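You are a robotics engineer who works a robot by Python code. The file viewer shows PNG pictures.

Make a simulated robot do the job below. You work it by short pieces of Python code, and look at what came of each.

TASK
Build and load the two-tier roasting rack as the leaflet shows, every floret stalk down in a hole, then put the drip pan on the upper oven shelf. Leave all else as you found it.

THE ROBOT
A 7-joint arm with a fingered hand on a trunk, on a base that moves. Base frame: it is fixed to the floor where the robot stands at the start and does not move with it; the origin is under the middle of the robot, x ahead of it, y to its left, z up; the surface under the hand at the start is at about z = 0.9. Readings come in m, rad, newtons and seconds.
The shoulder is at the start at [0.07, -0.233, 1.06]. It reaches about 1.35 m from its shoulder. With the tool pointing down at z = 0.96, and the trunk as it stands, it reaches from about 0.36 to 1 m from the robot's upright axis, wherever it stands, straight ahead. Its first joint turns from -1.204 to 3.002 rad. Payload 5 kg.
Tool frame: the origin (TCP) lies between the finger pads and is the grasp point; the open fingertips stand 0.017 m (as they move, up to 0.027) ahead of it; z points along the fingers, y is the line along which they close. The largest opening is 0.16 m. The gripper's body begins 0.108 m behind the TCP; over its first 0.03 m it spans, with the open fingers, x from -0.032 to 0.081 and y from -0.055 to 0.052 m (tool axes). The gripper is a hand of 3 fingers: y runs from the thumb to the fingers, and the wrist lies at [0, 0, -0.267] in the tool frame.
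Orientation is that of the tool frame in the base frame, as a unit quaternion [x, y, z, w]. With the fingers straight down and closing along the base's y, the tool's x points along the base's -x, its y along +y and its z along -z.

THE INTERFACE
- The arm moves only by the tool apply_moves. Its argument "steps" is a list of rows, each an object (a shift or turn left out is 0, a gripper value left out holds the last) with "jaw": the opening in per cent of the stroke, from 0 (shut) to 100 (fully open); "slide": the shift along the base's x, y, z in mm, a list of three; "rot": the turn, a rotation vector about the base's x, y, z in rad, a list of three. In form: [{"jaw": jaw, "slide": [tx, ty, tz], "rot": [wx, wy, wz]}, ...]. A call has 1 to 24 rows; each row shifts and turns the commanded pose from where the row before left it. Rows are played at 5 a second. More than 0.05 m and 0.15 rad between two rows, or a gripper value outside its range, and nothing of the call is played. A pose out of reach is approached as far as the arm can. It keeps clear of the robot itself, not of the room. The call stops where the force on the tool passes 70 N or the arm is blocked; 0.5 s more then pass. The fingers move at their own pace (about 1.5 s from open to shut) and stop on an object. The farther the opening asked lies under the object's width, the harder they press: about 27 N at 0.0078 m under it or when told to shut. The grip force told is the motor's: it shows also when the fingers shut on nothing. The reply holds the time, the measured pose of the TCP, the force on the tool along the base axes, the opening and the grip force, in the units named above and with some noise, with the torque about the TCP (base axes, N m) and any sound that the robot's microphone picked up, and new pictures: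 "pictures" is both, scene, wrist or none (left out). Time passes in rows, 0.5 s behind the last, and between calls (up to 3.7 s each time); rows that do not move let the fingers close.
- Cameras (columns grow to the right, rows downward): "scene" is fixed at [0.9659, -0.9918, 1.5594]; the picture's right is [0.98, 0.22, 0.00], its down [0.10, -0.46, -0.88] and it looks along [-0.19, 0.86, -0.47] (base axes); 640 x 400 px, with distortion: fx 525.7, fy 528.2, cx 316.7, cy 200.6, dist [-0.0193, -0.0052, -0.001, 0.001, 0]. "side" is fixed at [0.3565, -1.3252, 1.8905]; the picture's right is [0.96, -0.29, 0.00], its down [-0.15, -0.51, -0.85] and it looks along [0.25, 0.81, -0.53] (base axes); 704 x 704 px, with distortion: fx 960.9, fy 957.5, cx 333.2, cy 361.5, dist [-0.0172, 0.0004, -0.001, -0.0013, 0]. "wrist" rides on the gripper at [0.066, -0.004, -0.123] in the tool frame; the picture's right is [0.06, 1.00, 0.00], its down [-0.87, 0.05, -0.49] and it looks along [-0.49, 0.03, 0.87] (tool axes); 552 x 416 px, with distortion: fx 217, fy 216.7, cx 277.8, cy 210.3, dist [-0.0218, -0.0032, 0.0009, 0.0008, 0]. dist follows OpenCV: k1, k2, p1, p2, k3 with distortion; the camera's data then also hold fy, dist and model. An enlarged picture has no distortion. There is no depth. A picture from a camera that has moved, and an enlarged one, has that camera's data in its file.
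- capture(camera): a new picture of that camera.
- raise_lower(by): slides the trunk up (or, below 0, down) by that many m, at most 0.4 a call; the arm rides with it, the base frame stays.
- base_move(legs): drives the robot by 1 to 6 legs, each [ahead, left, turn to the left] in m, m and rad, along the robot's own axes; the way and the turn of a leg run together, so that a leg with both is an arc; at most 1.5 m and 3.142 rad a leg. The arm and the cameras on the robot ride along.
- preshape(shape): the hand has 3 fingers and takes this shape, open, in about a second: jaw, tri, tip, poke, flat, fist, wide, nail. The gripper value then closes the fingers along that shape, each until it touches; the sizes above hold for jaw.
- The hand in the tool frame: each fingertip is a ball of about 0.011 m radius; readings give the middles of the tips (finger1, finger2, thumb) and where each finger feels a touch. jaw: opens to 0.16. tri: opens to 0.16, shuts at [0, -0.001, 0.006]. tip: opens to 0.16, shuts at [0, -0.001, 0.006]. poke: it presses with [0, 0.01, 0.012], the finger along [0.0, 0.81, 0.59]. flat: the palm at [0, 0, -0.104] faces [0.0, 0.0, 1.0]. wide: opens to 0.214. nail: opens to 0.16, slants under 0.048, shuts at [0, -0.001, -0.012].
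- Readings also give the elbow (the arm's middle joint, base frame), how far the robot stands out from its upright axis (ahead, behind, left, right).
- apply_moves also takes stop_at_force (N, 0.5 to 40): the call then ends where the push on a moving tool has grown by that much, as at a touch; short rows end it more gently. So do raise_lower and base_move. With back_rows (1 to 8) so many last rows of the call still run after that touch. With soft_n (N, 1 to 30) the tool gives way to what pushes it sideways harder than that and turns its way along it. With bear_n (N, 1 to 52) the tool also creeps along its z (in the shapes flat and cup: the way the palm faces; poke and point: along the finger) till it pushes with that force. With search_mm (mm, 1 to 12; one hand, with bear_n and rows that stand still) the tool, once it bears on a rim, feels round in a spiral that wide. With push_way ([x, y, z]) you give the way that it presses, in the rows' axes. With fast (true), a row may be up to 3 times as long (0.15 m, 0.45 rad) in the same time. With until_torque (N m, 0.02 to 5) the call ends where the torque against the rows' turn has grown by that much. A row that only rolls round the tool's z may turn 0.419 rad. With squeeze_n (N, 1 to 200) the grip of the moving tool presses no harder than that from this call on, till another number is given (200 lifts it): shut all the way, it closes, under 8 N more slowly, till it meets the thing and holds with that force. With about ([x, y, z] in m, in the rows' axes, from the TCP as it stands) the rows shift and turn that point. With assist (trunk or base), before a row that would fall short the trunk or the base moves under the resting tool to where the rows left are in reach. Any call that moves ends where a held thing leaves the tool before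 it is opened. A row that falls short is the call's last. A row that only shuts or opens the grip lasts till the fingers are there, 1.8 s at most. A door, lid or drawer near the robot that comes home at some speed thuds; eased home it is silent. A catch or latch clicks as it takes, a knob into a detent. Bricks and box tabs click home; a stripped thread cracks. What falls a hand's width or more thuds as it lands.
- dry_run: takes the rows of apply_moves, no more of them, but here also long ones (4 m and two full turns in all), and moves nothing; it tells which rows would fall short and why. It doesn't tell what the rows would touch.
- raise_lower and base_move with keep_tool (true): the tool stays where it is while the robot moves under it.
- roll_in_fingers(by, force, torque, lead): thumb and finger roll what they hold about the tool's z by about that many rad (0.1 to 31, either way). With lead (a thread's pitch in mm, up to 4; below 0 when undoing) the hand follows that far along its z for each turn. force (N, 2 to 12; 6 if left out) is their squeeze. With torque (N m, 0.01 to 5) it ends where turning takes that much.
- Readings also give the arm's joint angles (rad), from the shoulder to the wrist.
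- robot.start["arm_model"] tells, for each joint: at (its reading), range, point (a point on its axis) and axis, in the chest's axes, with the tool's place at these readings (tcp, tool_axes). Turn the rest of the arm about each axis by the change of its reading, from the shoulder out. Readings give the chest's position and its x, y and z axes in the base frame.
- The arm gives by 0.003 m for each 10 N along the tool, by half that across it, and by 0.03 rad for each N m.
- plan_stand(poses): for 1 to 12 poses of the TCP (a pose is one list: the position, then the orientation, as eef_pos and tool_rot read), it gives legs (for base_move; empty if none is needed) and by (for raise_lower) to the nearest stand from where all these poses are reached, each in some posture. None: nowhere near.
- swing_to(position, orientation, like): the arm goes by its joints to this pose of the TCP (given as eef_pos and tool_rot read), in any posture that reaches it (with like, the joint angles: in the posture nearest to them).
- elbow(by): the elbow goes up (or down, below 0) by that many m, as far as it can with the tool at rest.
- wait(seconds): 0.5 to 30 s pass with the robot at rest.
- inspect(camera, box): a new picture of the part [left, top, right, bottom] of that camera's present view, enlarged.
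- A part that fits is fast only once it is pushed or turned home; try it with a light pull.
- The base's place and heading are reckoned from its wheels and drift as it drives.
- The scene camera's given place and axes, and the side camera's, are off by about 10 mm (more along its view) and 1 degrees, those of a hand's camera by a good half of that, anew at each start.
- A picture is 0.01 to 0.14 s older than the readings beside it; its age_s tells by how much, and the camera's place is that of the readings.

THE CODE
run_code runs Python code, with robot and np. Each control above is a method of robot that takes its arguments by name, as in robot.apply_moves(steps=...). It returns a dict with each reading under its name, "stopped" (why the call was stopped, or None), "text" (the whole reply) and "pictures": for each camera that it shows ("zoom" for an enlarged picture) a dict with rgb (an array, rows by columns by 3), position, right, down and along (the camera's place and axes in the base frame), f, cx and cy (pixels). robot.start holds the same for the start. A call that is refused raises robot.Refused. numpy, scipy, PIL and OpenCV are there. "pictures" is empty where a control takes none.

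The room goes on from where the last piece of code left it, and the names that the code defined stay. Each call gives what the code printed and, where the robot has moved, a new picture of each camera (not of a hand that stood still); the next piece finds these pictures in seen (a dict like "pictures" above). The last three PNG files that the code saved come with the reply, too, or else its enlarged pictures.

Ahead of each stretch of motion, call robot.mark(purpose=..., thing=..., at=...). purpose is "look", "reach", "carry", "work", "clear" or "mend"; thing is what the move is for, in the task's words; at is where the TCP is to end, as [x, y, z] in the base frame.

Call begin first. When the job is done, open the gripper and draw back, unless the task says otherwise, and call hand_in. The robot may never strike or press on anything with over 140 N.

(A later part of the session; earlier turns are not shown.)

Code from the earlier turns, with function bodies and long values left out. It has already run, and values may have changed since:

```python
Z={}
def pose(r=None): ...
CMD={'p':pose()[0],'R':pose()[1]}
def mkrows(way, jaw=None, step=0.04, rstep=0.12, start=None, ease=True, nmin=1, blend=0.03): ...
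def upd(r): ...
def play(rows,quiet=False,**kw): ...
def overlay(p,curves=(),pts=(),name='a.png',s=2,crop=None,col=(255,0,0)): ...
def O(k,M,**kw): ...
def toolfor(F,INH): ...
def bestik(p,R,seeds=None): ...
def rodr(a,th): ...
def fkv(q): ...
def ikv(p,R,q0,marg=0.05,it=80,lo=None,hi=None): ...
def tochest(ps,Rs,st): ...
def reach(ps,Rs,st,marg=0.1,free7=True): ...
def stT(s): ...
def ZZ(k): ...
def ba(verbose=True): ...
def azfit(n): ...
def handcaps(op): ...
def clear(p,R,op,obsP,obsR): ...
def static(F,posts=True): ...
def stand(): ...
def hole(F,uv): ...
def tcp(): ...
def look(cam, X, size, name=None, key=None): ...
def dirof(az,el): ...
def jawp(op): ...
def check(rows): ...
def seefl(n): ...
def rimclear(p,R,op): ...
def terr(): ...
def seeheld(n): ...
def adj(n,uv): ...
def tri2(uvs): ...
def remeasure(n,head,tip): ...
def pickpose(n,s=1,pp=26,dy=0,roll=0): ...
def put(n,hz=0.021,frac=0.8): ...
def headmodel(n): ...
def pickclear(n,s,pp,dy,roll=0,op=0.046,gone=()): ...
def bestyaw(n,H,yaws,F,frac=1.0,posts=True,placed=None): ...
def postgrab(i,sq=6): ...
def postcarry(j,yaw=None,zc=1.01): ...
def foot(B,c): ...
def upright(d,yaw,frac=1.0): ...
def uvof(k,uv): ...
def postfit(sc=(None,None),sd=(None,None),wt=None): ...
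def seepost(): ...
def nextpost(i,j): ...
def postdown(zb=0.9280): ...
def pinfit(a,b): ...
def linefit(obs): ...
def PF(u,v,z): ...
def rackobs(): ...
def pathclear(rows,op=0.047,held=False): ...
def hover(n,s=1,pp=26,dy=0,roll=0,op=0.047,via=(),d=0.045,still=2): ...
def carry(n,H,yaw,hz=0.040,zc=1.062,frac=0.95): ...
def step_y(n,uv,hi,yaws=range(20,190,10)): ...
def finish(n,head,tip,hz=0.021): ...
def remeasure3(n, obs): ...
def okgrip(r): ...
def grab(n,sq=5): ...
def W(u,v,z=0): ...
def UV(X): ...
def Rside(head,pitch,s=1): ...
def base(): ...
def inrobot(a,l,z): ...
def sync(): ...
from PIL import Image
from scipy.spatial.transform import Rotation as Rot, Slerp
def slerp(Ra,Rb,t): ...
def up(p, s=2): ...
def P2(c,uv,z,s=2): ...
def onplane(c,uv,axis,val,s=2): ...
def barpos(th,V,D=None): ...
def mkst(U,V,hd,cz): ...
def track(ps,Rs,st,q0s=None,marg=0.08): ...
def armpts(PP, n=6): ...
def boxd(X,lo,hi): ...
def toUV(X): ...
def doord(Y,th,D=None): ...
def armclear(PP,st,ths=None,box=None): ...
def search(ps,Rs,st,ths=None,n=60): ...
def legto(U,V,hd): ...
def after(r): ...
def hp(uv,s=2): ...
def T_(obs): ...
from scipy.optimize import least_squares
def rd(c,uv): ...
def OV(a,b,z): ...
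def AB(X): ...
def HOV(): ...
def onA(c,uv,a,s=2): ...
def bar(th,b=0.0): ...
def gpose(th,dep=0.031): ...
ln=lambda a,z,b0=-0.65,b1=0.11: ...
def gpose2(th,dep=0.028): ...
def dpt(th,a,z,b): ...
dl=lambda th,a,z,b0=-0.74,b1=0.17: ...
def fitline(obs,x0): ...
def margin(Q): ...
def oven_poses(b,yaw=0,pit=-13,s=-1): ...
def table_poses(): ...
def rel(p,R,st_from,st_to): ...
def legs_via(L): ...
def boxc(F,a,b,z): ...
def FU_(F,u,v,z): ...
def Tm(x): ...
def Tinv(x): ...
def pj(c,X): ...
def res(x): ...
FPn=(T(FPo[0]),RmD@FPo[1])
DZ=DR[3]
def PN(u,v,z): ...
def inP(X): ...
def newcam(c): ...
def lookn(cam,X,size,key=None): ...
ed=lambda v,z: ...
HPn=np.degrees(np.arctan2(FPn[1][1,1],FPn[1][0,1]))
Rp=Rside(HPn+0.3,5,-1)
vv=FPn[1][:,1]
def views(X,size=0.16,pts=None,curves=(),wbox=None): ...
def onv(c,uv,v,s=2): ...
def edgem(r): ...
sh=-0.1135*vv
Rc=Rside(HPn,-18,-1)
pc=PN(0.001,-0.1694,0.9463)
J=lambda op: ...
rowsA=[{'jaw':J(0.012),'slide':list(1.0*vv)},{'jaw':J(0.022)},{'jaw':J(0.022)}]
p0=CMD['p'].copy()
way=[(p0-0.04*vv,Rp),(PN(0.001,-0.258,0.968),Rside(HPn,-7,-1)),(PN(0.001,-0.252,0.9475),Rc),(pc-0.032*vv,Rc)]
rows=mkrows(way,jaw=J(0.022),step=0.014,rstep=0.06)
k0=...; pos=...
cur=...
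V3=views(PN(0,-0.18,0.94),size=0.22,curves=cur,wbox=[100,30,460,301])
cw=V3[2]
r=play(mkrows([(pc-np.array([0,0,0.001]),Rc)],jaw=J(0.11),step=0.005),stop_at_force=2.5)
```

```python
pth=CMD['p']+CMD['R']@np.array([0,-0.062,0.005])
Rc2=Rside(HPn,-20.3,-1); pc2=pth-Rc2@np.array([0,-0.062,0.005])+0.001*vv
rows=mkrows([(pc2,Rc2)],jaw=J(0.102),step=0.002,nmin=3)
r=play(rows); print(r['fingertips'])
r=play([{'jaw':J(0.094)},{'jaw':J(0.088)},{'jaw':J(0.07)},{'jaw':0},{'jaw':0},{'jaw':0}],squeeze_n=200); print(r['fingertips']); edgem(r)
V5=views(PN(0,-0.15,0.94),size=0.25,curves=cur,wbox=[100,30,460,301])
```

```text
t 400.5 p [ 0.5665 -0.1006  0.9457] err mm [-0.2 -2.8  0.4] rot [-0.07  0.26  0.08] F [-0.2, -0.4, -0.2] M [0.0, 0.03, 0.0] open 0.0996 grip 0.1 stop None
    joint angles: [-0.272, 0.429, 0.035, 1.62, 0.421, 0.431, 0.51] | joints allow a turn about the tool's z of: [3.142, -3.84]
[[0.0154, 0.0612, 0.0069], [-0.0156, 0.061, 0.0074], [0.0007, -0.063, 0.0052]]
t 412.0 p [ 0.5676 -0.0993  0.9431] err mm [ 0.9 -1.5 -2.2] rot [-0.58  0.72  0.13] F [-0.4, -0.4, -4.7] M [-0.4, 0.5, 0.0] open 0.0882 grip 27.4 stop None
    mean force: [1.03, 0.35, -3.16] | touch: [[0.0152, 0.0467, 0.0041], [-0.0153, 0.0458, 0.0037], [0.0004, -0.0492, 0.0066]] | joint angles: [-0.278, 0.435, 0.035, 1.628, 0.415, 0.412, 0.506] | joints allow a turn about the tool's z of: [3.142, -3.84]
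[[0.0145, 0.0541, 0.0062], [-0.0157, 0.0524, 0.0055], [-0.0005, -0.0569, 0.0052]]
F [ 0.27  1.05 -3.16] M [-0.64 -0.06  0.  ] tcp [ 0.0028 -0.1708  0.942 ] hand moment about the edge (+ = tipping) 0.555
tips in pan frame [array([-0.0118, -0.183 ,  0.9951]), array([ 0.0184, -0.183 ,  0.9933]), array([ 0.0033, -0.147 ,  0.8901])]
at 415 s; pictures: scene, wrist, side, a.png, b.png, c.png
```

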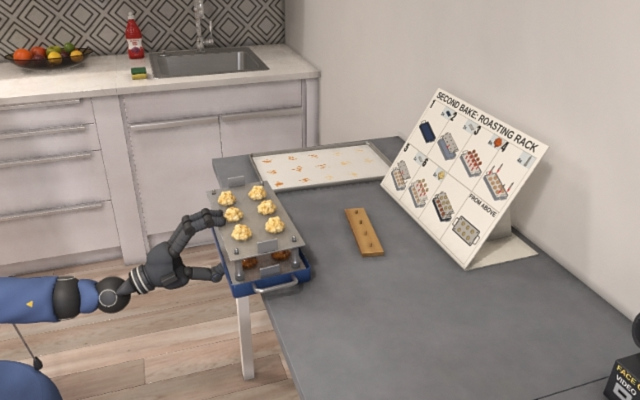

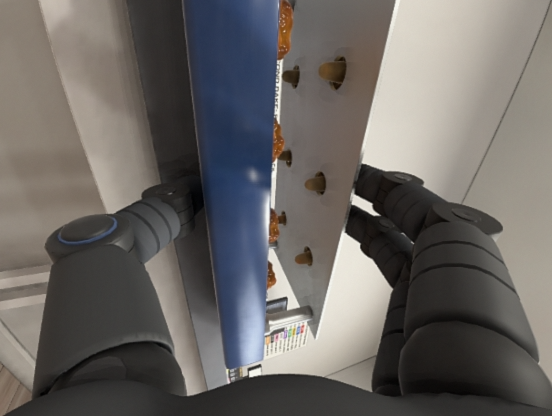

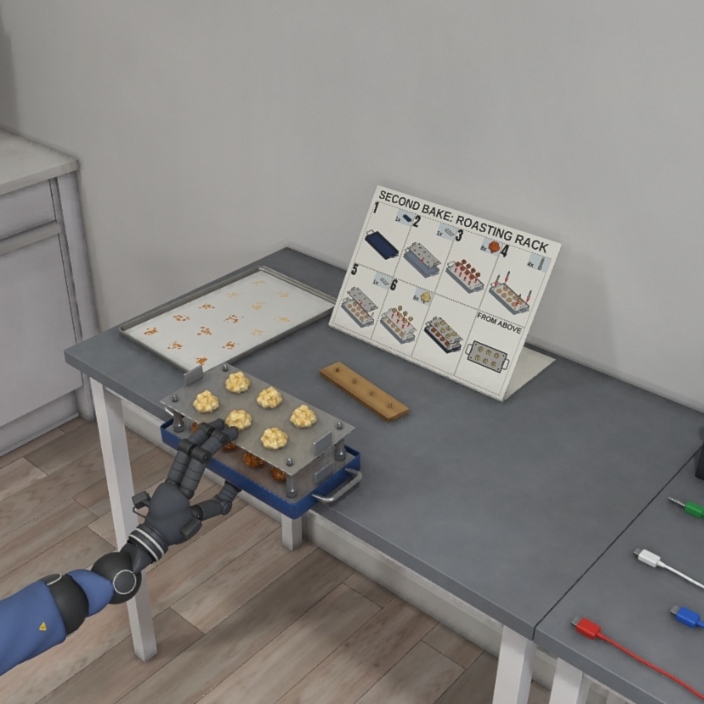

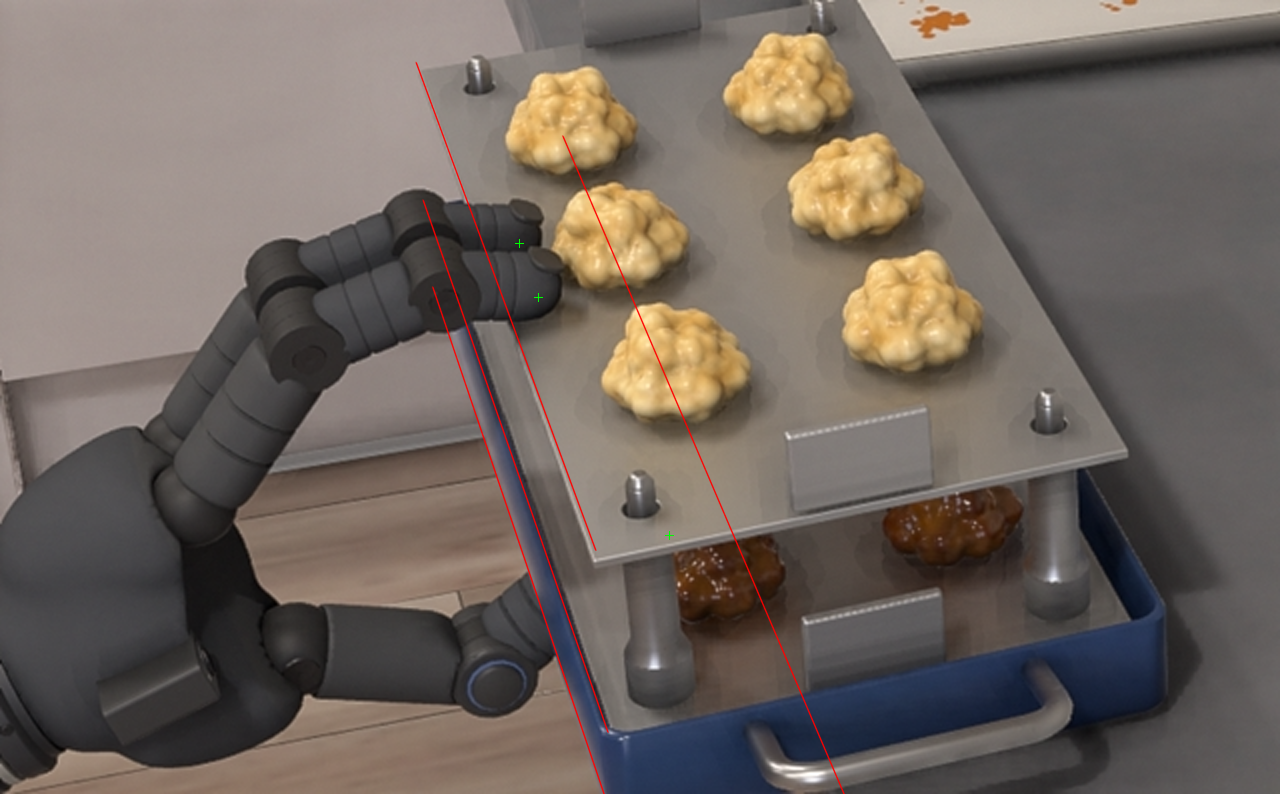

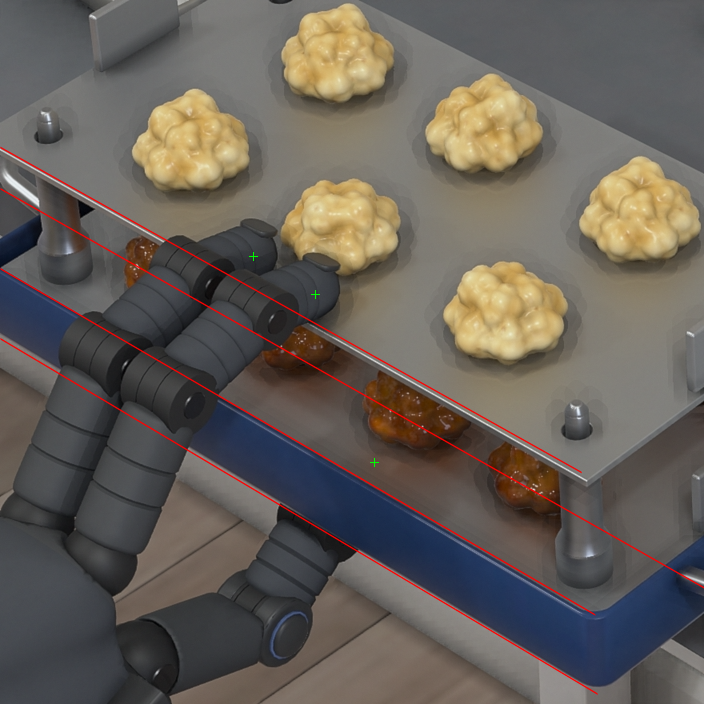

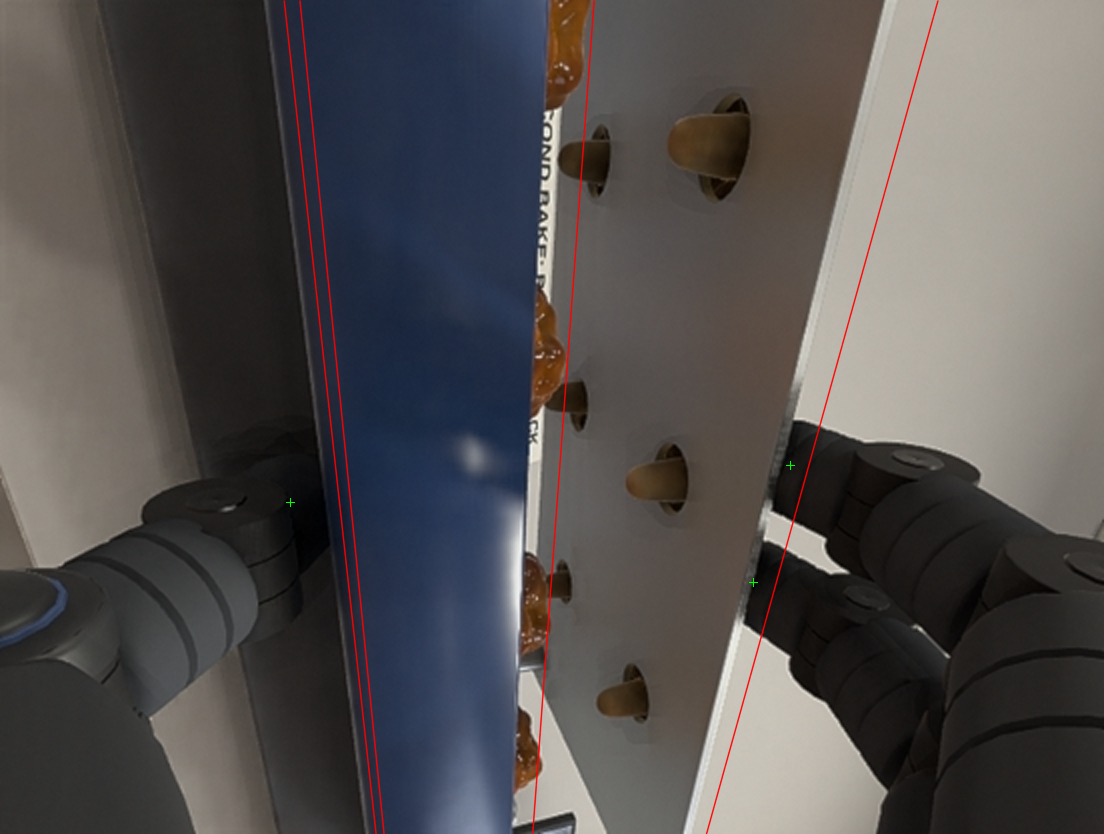

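```python
robot.mark(purpose='carry',thing='drip pan with the rack',at=list(map(float,OV(-0.03,-0.22,0.55))))
r=play([{'jaw':0,'slide':[0,0,1.25]}]*4+[{'jaw':0}]*3); print(r['fingertips']); edgem(r)
e1=lookn('scene',PN(0.1,-0.12,0.94),0.24,key='sc_x'); overlay(e1,curves=[k+sh+np.array([0,0,DZ]) for k in boxc(FPn,0.156,0.081,0.9355)+boxc(FPn,0.156,0.081,0.901)],name='a.png',s=2)
```

```text
t 416.9 p [ 0.5668 -0.0993  0.947 ] err mm [ 0.1 -1.5 -3.3] rot [-1.02  1.43  0.1 ] F [0.1, 1.0, -13.2] M [-0.56, 0.79, -0.01] open 0.0872 grip 26.5 stop None
    mean force: [0.59, 0.63, -13.09] | touch: [[0.0152, 0.0442, 0.0039], [-0.015, 0.0434, 0.0038], [-0.0005, -0.0505, 0.007]] | joint angles: [-0.286, 0.438, 0.037, 1.644, 0.412, 0.393, 0.504] | joints allow a turn about the tool's z of: [3.142, -3.84]
[[0.0153, 0.0524, 0.0068], [-0.0155, 0.0507, 0.0052], [0.0002, -0.059, 0.004]]
F [ -0.2    0.84 -13.09] M [-0.97 -0.04 -0.01] tcp [ 0.0023 -0.1715  0.9459] hand moment about the edge (+ = tipping) 0.475
at 418 s; pictures: scene, wrist, side, a.png
```

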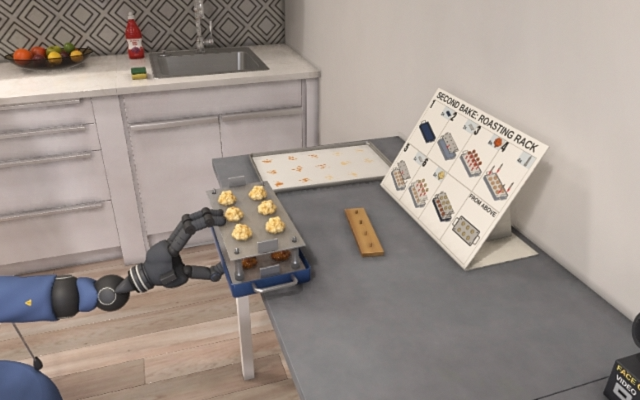

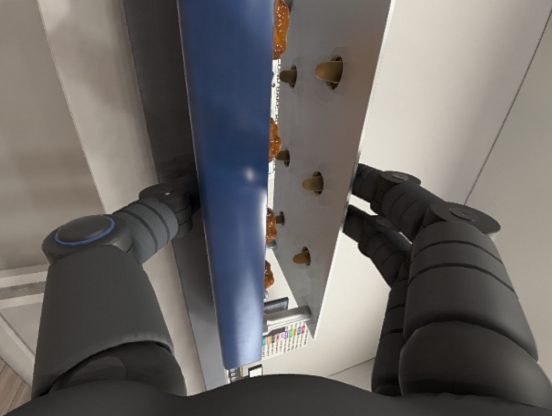

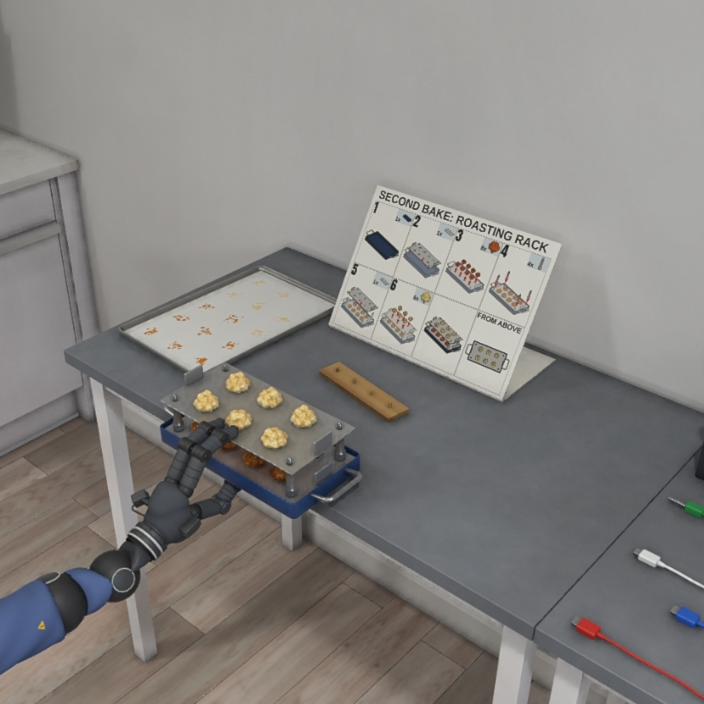

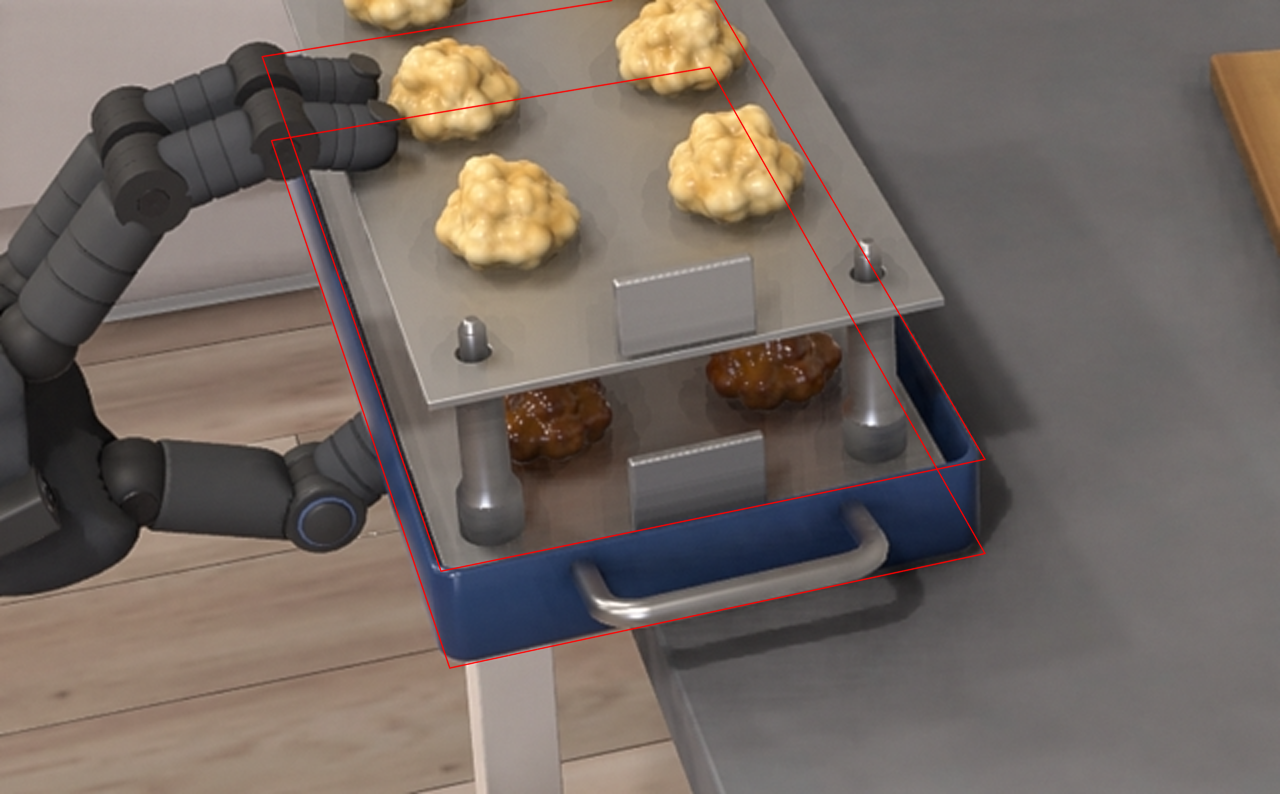

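```python
ax=FPn[1][:,0]
r=play([{'jaw':0,'slide':[0,0,1.5],'rot':list(ax*np.radians(0.25))}]*4+[{'jaw':0}]*3); print(r['fingertips']); edgem(r)
e1=lookn('scene',PN(0.1,-0.12,0.94),0.24,key='sc_x'); overlay(e1,curves=[k+sh+np.array([0,0,DZ]) for k in boxc(FPn,0.156,0.081,0.9355)+boxc(FPn,0.156,0.081,0.901)],name='a.png',s=2)
```

```text
t 421.0 p [ 0.5647 -0.1004  0.9492] err mm [-2.  -2.6 -7.1] rot [-1.57  2.27  0.1 ] F [-0.8, -0.6, -21.7] M [-0.8, 1.16, -0.04] open 0.0839 grip 26.8 stop None
    mean force: [-0.42, -0.71, -21.45] | touch: [[0.0151, 0.0415, 0.0035], [-0.0148, 0.0408, 0.0046], [0.0005, -0.0544, 0.0063]] | joint angles: [-0.29, 0.44, 0.038, 1.655, 0.412, 0.386, 0.503] | joints allow a turn about the tool's z of: [3.142, -3.84]
[[0.0148, 0.048, 0.0076], [-0.0159, 0.0485, 0.0066], [-0.0004, -0.0631, 0.0038]]
F [  0.36  -0.74 -21.45] M [-1.41 -0.04 -0.04] tcp [ 0.0021 -0.1738  0.9481] hand moment about the edge (+ = tipping) 0.455
at 422 s; pictures: scene, wrist, side, a.png
```

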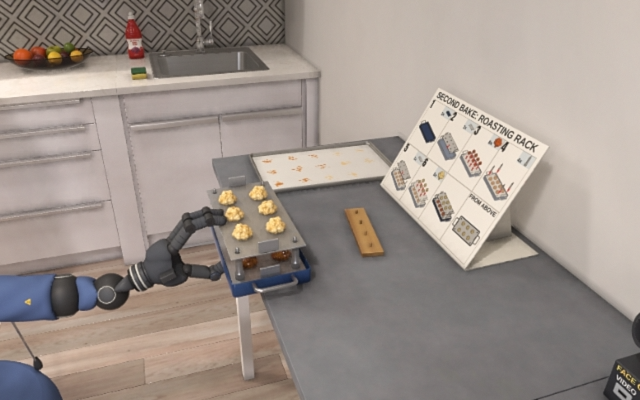

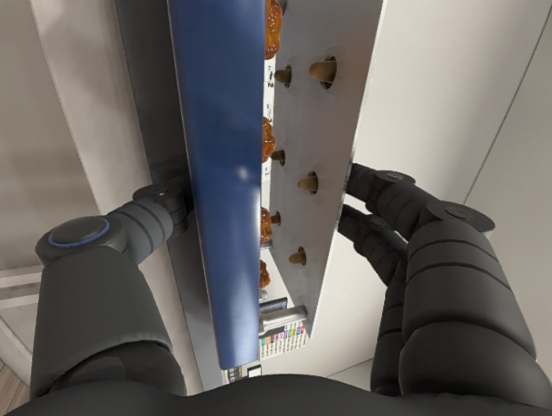

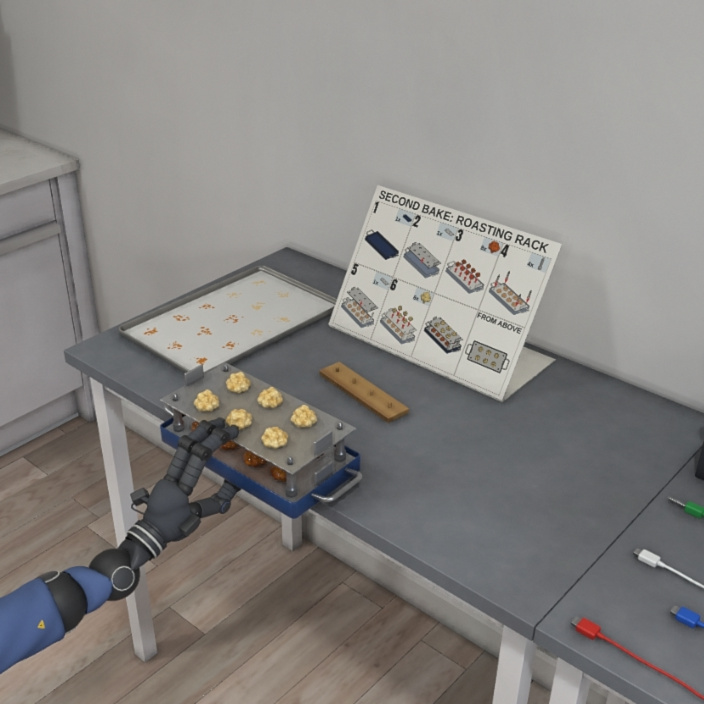

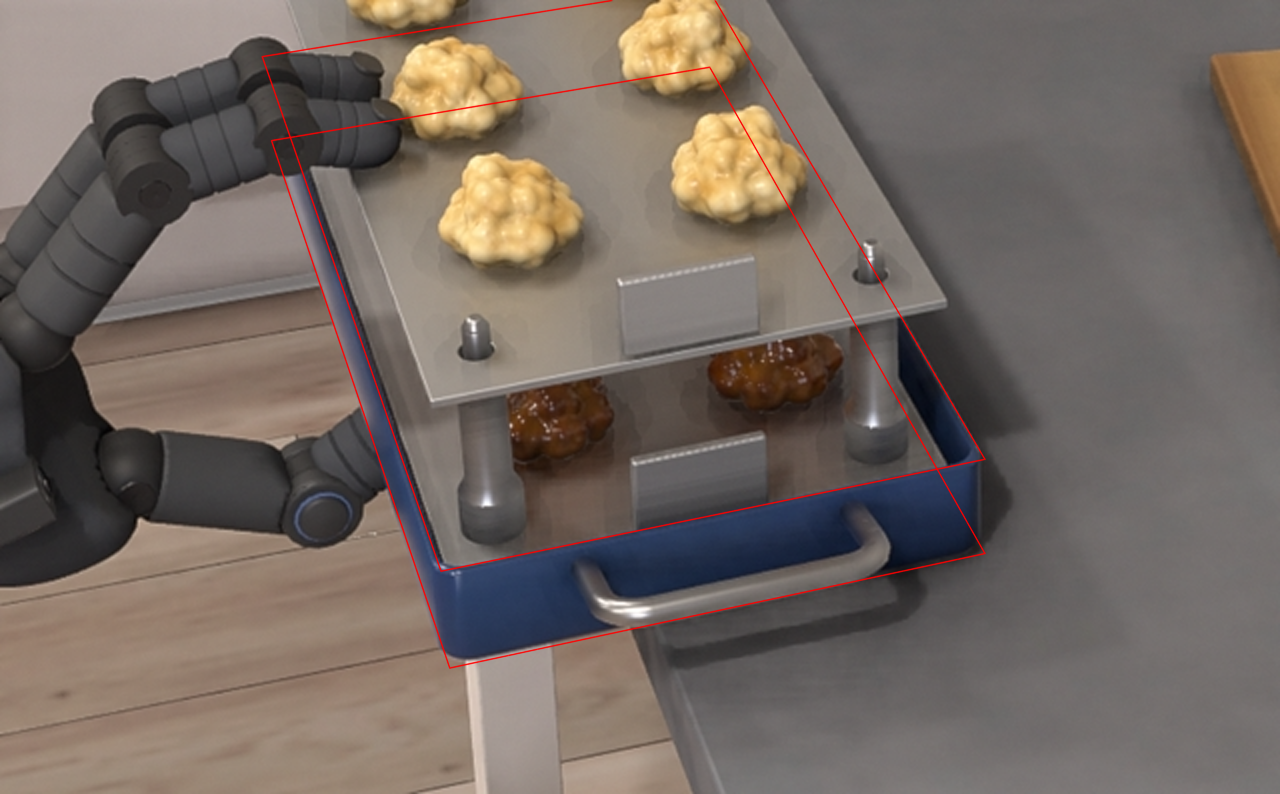

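```python
r=play([{'jaw':0,'slide':[0,0,1.5],'rot':list(ax*np.radians(0.25))}]*4+[{'jaw':0}]*3); print(r['fingertips']); edgem(r)
e1=lookn('scene',PN(0.1,-0.12,0.94),0.24,key='sc_x'); overlay(e1,curves=[k+sh+np.array([0,0,DZ]) for k in boxc(FPn,0.156,0.081,0.9355)+boxc(FPn,0.156,0.081,0.901)],name='a.png',s=2)
```

```text
t 425.2 p [ 0.5663 -0.1007  0.9555] err mm [-0.4 -2.9 -6.8] rot [-1.99  2.35  0.25] F [-1.1, -0.2, -24.3] M [-0.84, 1.26, -0.01] open 0.0827 grip 26.7 stop None
    mean force: [0.28, 0.0, -24.67] | touch: [[0.0147, 0.0385, 0.0047], [-0.0147, 0.0385, 0.0036], [0.0, -0.0561, 0.0057]] | joint angles: [-0.29, 0.44, 0.04, 1.658, 0.415, 0.396, 0.501] | joints allow a turn about the tool's z of: [3.142, -3.84]
[[0.0154, 0.0464, 0.0067], [-0.0153, 0.046, 0.007], [0.0001, -0.0636, 0.0037]]
F [  0.15   0.23 -24.67] M [-1.51 -0.01 -0.01] tcp [ 0.0032 -0.1727  0.9544] hand moment about the edge (+ = tipping) 0.499
at 426 s; pictures: scene, wrist, side, a.png
```

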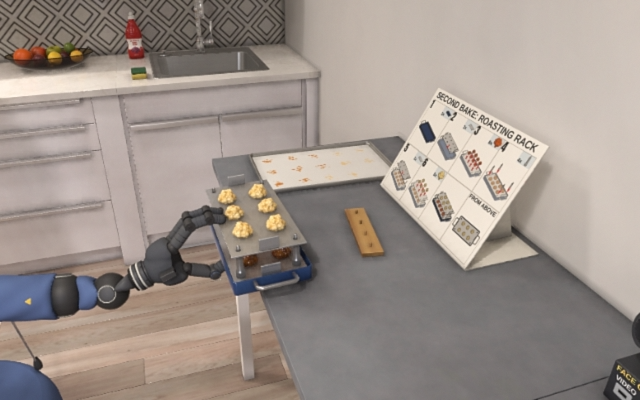

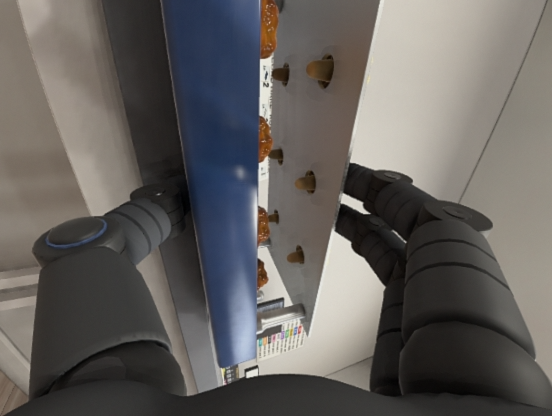

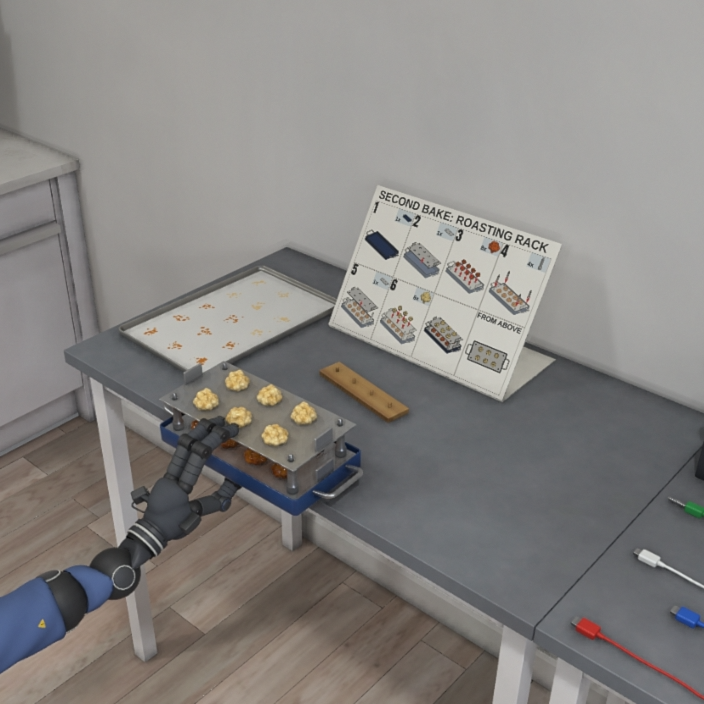

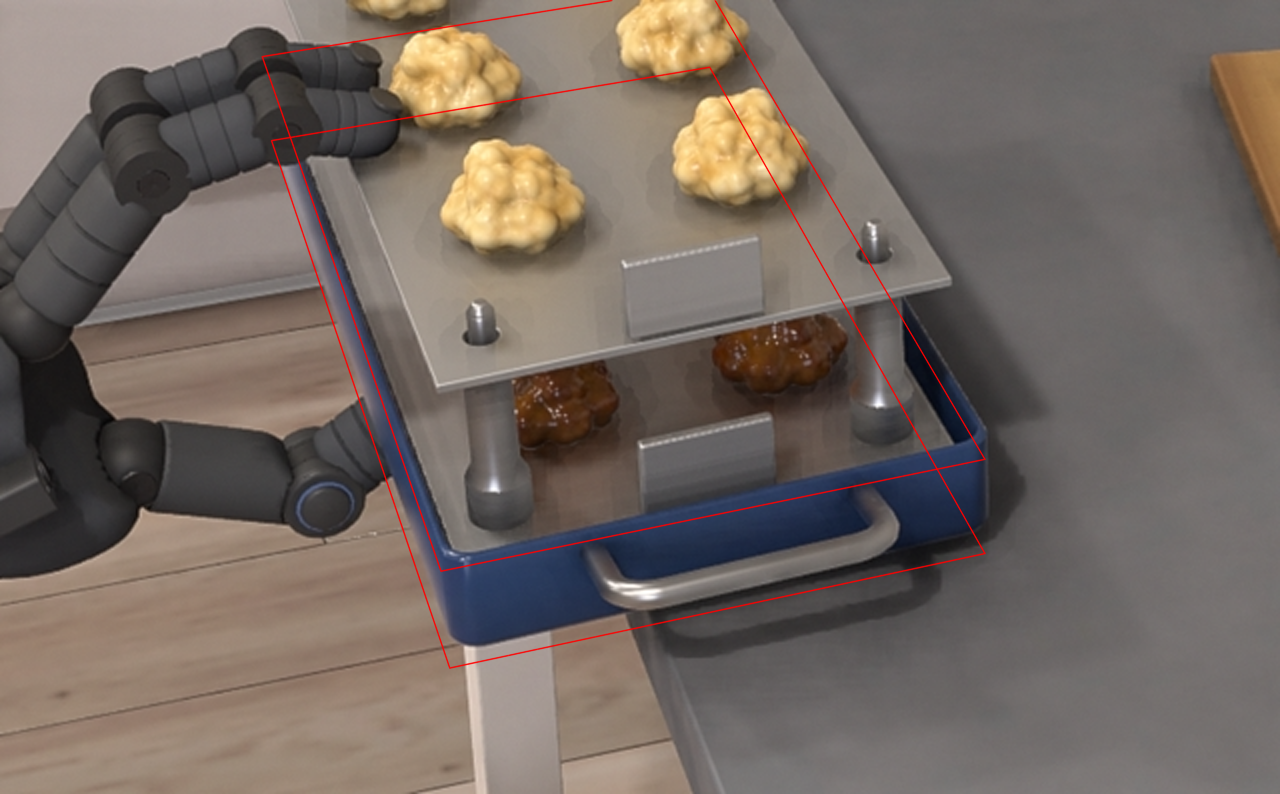

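```python
WB=[100,30,460,301]
a0=robot.inspect(camera='wrist',box=WB)['pictures']['zoom']
r=robot.wait(seconds=6); upd(r); print(r['text'])
a1=robot.inspect(camera='wrist',box=WB)['pictures']['zoom']; Z['hold0']=a1
import cv2
g0=cv2.cvtColor(a0['rgb'],cv2.COLOR_RGB2GRAY); g1=cv2.cvtColor(a1['rgb'],cv2.COLOR_RGB2GRAY)
Image.fromarray(np.dstack([g0,g1,g1])).resize((1104,832),Image.LANCZOS).save('a.png')
e1=lookn('scene',PN(0.0,-0.12,0.94),0.34,key='sc_x'); overlay(e1,curves=[k+sh+np.array([0,0,DZ]) for k in boxc(FPn,0.156,0.081,0.9355)+boxc(FPn,0.156,0.081,0.901)],name='b.png',s=2)
e2=lookn('side',PN(0.0,-0.12,0.94),0.42,key='side_x'); overlay(e2,curves=[k+sh+np.array([0,0,DZ]) for k in boxc(FPn,0.156,0.081,0.9355)+boxc(FPn,0.156,0.081,0.901)],name='c.png',s=2)
```

```text
time_s: 434.3
eef_pos: [0.5663, -0.1008, 0.9553]
tool_rot: [0.272, 0.511, 0.717, 0.388]
wrist_force: [-0.5, -0.9, -25.4]
mean force: [0.01, -0.07, -24.75]
moment: [-0.86, 1.3, -0.01]
opening: 0.0827
grip_force: 27.1
shape: jaw
fingertips: [[0.0154, 0.0464, 0.0067], [-0.0153, 0.046, 0.007], [0.0001, -0.0636, 0.0037]]
touch: [[0.0147, 0.0391, 0.0045], [-0.0154, 0.0389, 0.0046], [-0.0005, -0.0566, 0.0061]]
joint angles: [-0.29, 0.44, 0.04, 1.656, 0.415, 0.396, 0.501]
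elbow: [-0.0431, -0.5481, 0.9877]
trunk travel left (down, up): [-0.874, 0.066]
robot x, y, heading: [-0.3477, -0.1777, 0.769]
stands out: [0.751, 0.28, 0.28, 0.601]
chest position: [-0.3346, -0.1824, 1.4834]
chest axes: [[0.7191, 0.6949, -0.0034], [-0.6948, 0.7191, 0.006], [0.0066, -0.002, 1.0]]
at 437 s; pictures: scene, wrist, side, a.png, b.png, c.png
```

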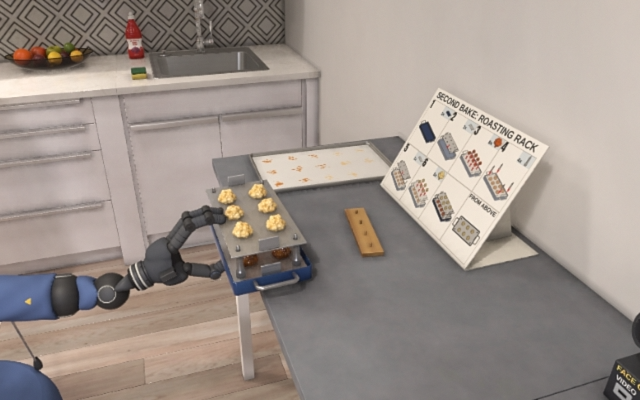

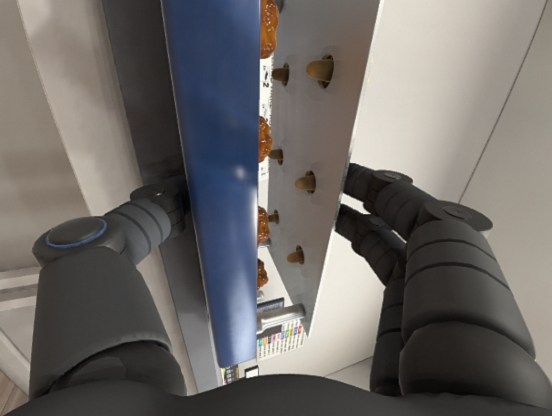

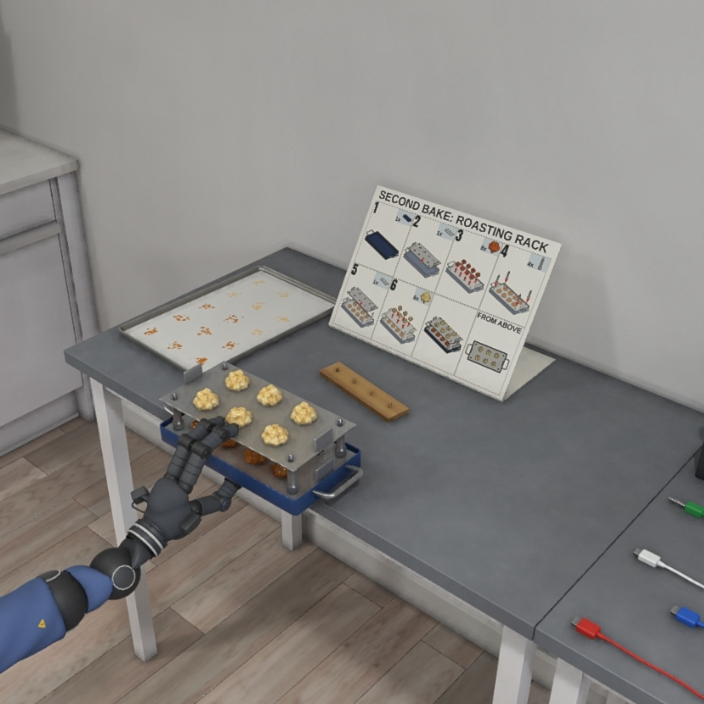

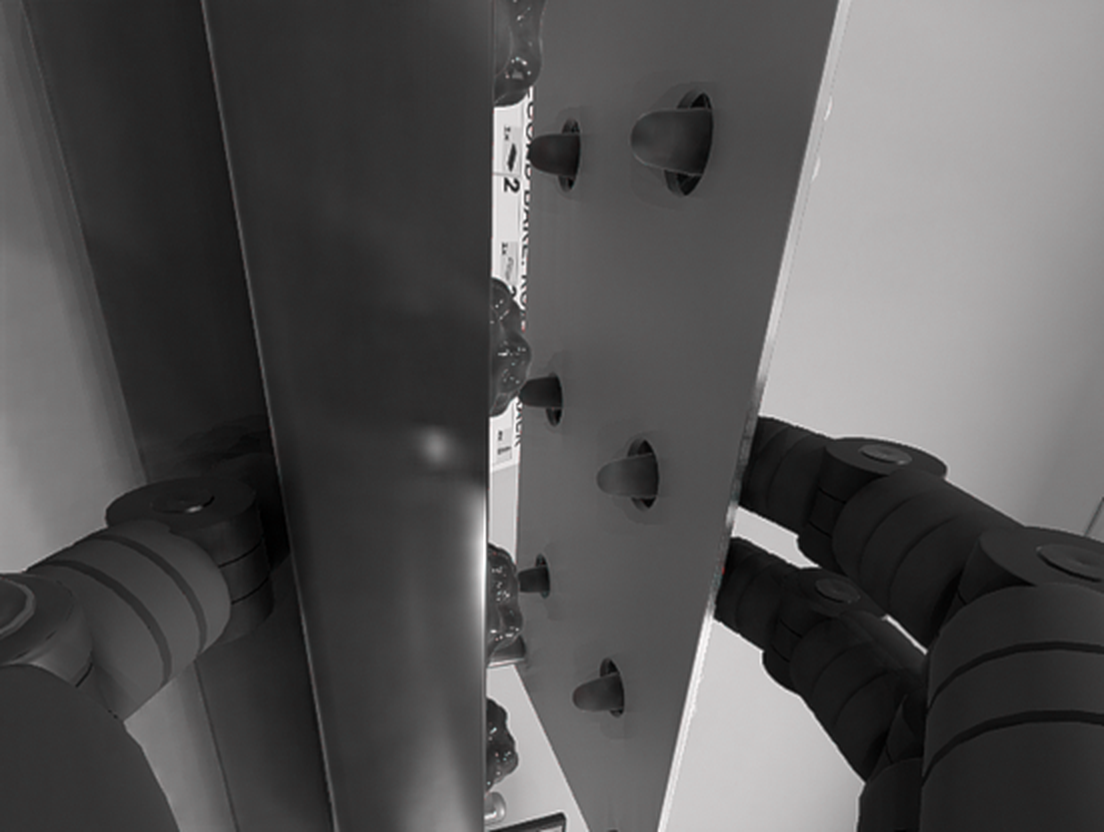

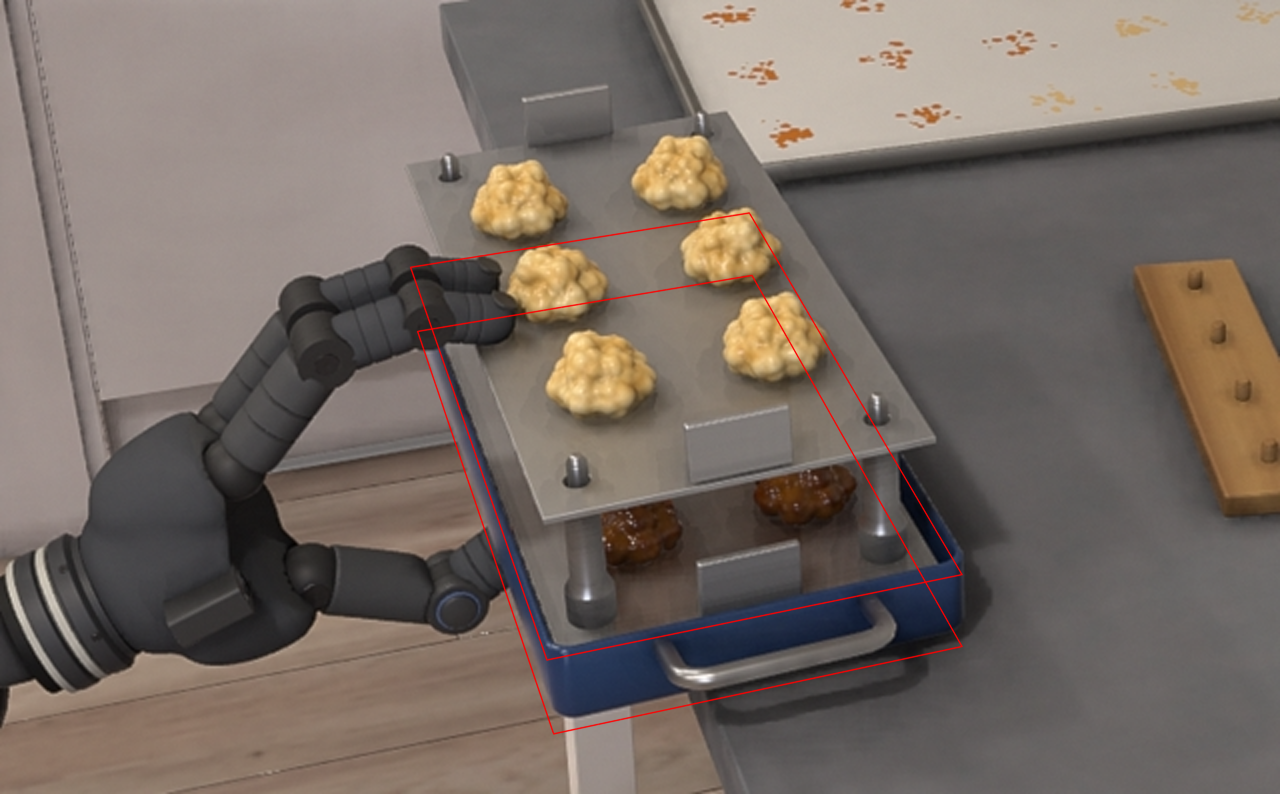

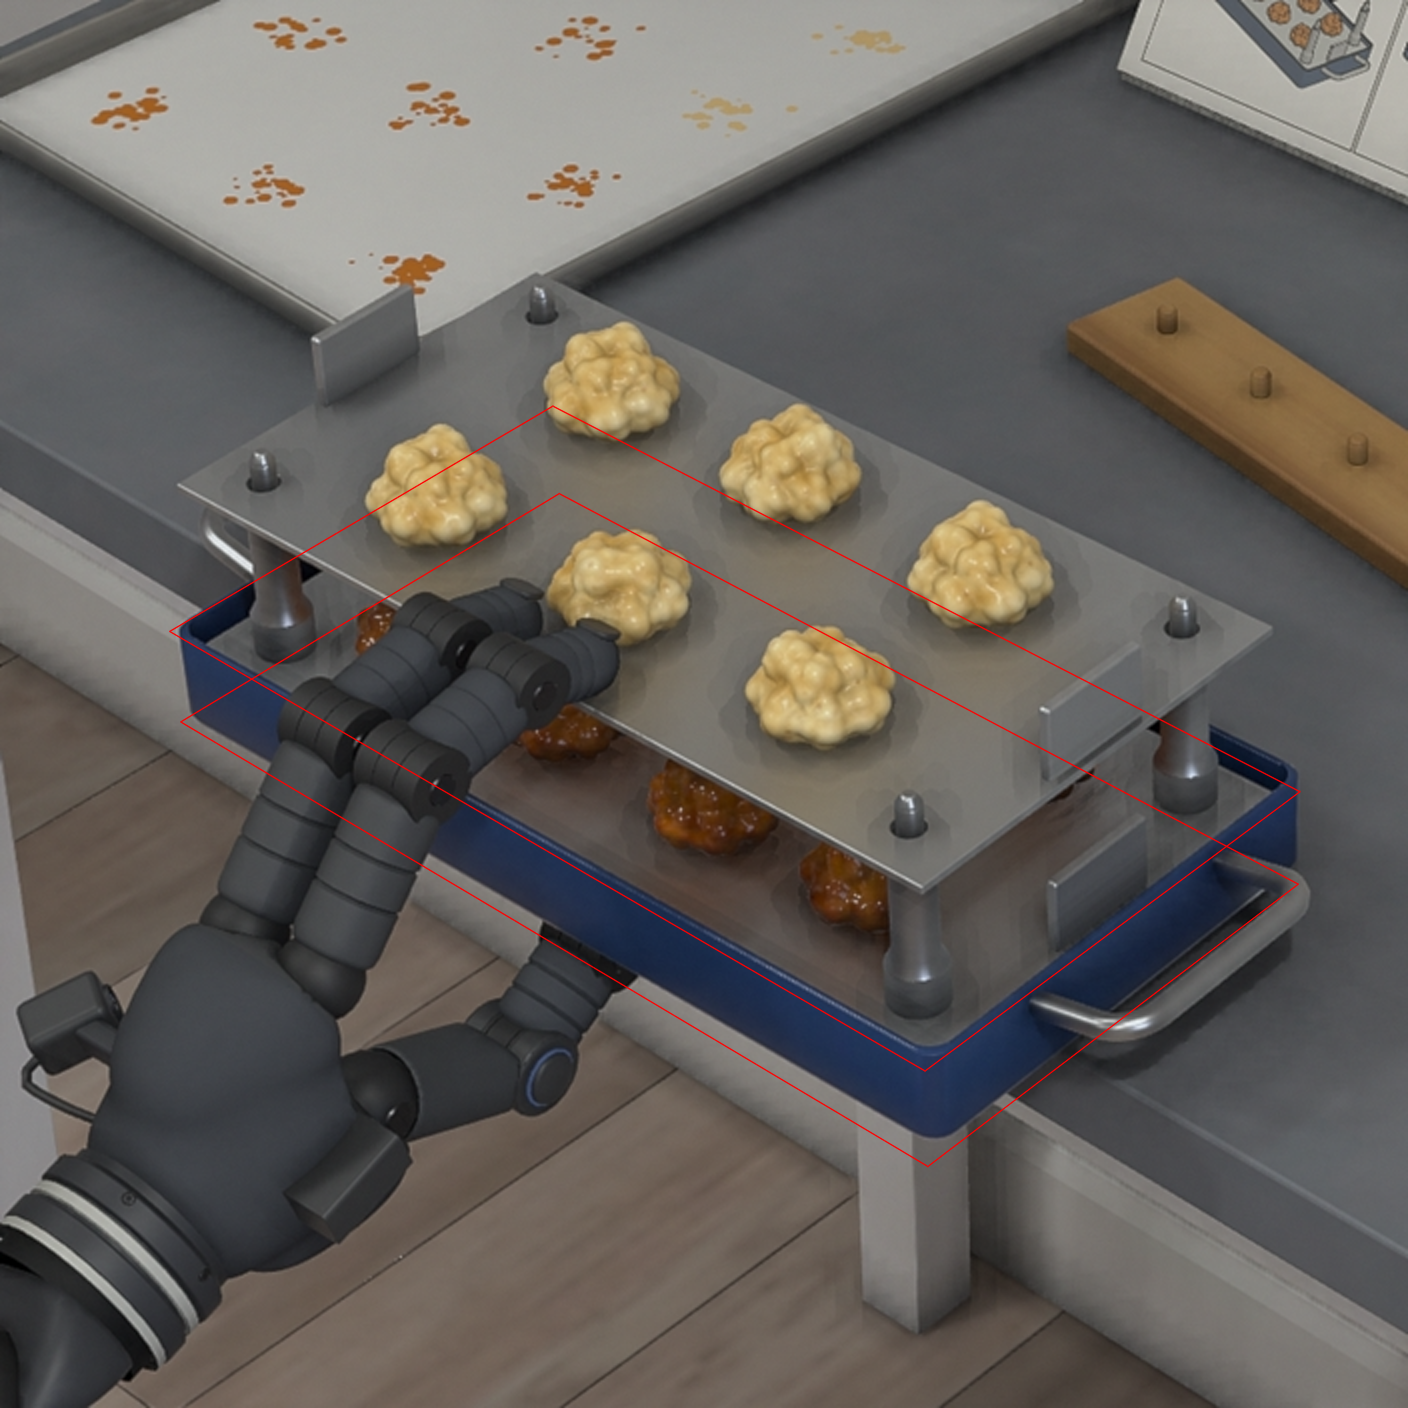

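```python
mod=np.array([(-0.1495,-0.0745,0),(-0.1495,0.0745,0),(0.1495,-0.0745,0),(0.1495,0.0745,0)])
o1=[(408,164),(726,112),(545,518),(935,438)]; o2=[(179,485),(538,273),(923,887),(1272,627)]
def fitplate(cams,obs,x0):
    def res(x):
        Rm=FPn[1]@Rot.from_rotvec(x[3:]).as_matrix(); c0=PN(*x[:3]); o=[]
        for cc,ob in zip(cams,obs):
            for m,uv in zip(mod,ob): o+=list(pj(cc,c0+Rm@m)-np.array(hp(uv)))
        return np.array(o)
    s=least_squares(res,x0,x_scale=[1e-3]*3+[1e-2]*3); return s
s=fitplate([e1,e2],[o1,o2],[0,-0.118,0.997,0,0,0]); print(s.x[:3].round(4),np.degrees(s.x[3:]).round(2),s.fun.round(1))
Rpl=FPn[1]@Rot.from_rotvec(s.x[3:]).as_matrix(); cpl=PN(*s.x[:3])
cpan=cpl+Rpl@np.array([-0.001,0.0045,-0.090])   # centre of the pan's underside
p,R=pose()
HOLD=dict(c=R.T@(cpan-p),R=R.T@Rpl)   # relative to the measured tool
HOLDC=dict(c=CMD['R'].T@(cpan-CMD['p']),R=CMD['R'].T@Rpl)  # relative to the commanded tool, sag included
print(HOLD,HOLDC, 'pan underside',inP(cpan).round(4))
def panl(c,Rm,z): return [np.array([c+Rm@np.array([x,y,z]) for x,y in zip(np.linspace(x0,x1,12),np.linspace(y0,y1,12))]) for (x0,y0,x1,y1) in [(-.156,-.081,.156,-.081),(.156,-.081,.156,.081),(.156,.081,-.156,.081),(-.156,.081,-.156,-.081)]]
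overlay(e2,curves=panl(cpan,Rpl,0)+panl(cpan,Rpl,0.0345),name='c.png',s=1); overlay(e1,curves=panl(cpan,Rpl,0)+panl(cpan,Rpl,0.0345),name='b.png',s=2)
```

```text
[ 0.0032 -0.1167  0.9954] [ 0.89 -0.47  0.35] [-0.6  0.5  0.7 -0.1 -0.3  0.3  0.5 -0.2 -0.  -0.3 -0.4  0.  -0.4 -0.2  0.5  0.2]
{'c': array([ 0.0004, -0.0664,  0.0424]), 'R': array([[-1.    ,  0.0014,  0.0017],
       [ 0.0012, -0.315 ,  0.9491],
       [ 0.0019,  0.9491,  0.315 ]])} {'c': array([-0.0019, -0.0743,  0.0342]), 'R': array([[-0.9999,  0.0061,  0.0081],
       [ 0.0053, -0.3651,  0.9309],
       [ 0.0087,  0.9309,  0.3651]])} pan underside [ 0.0029 -0.1108  0.9055]
at 437 s; pictures: c.png, b.png
```

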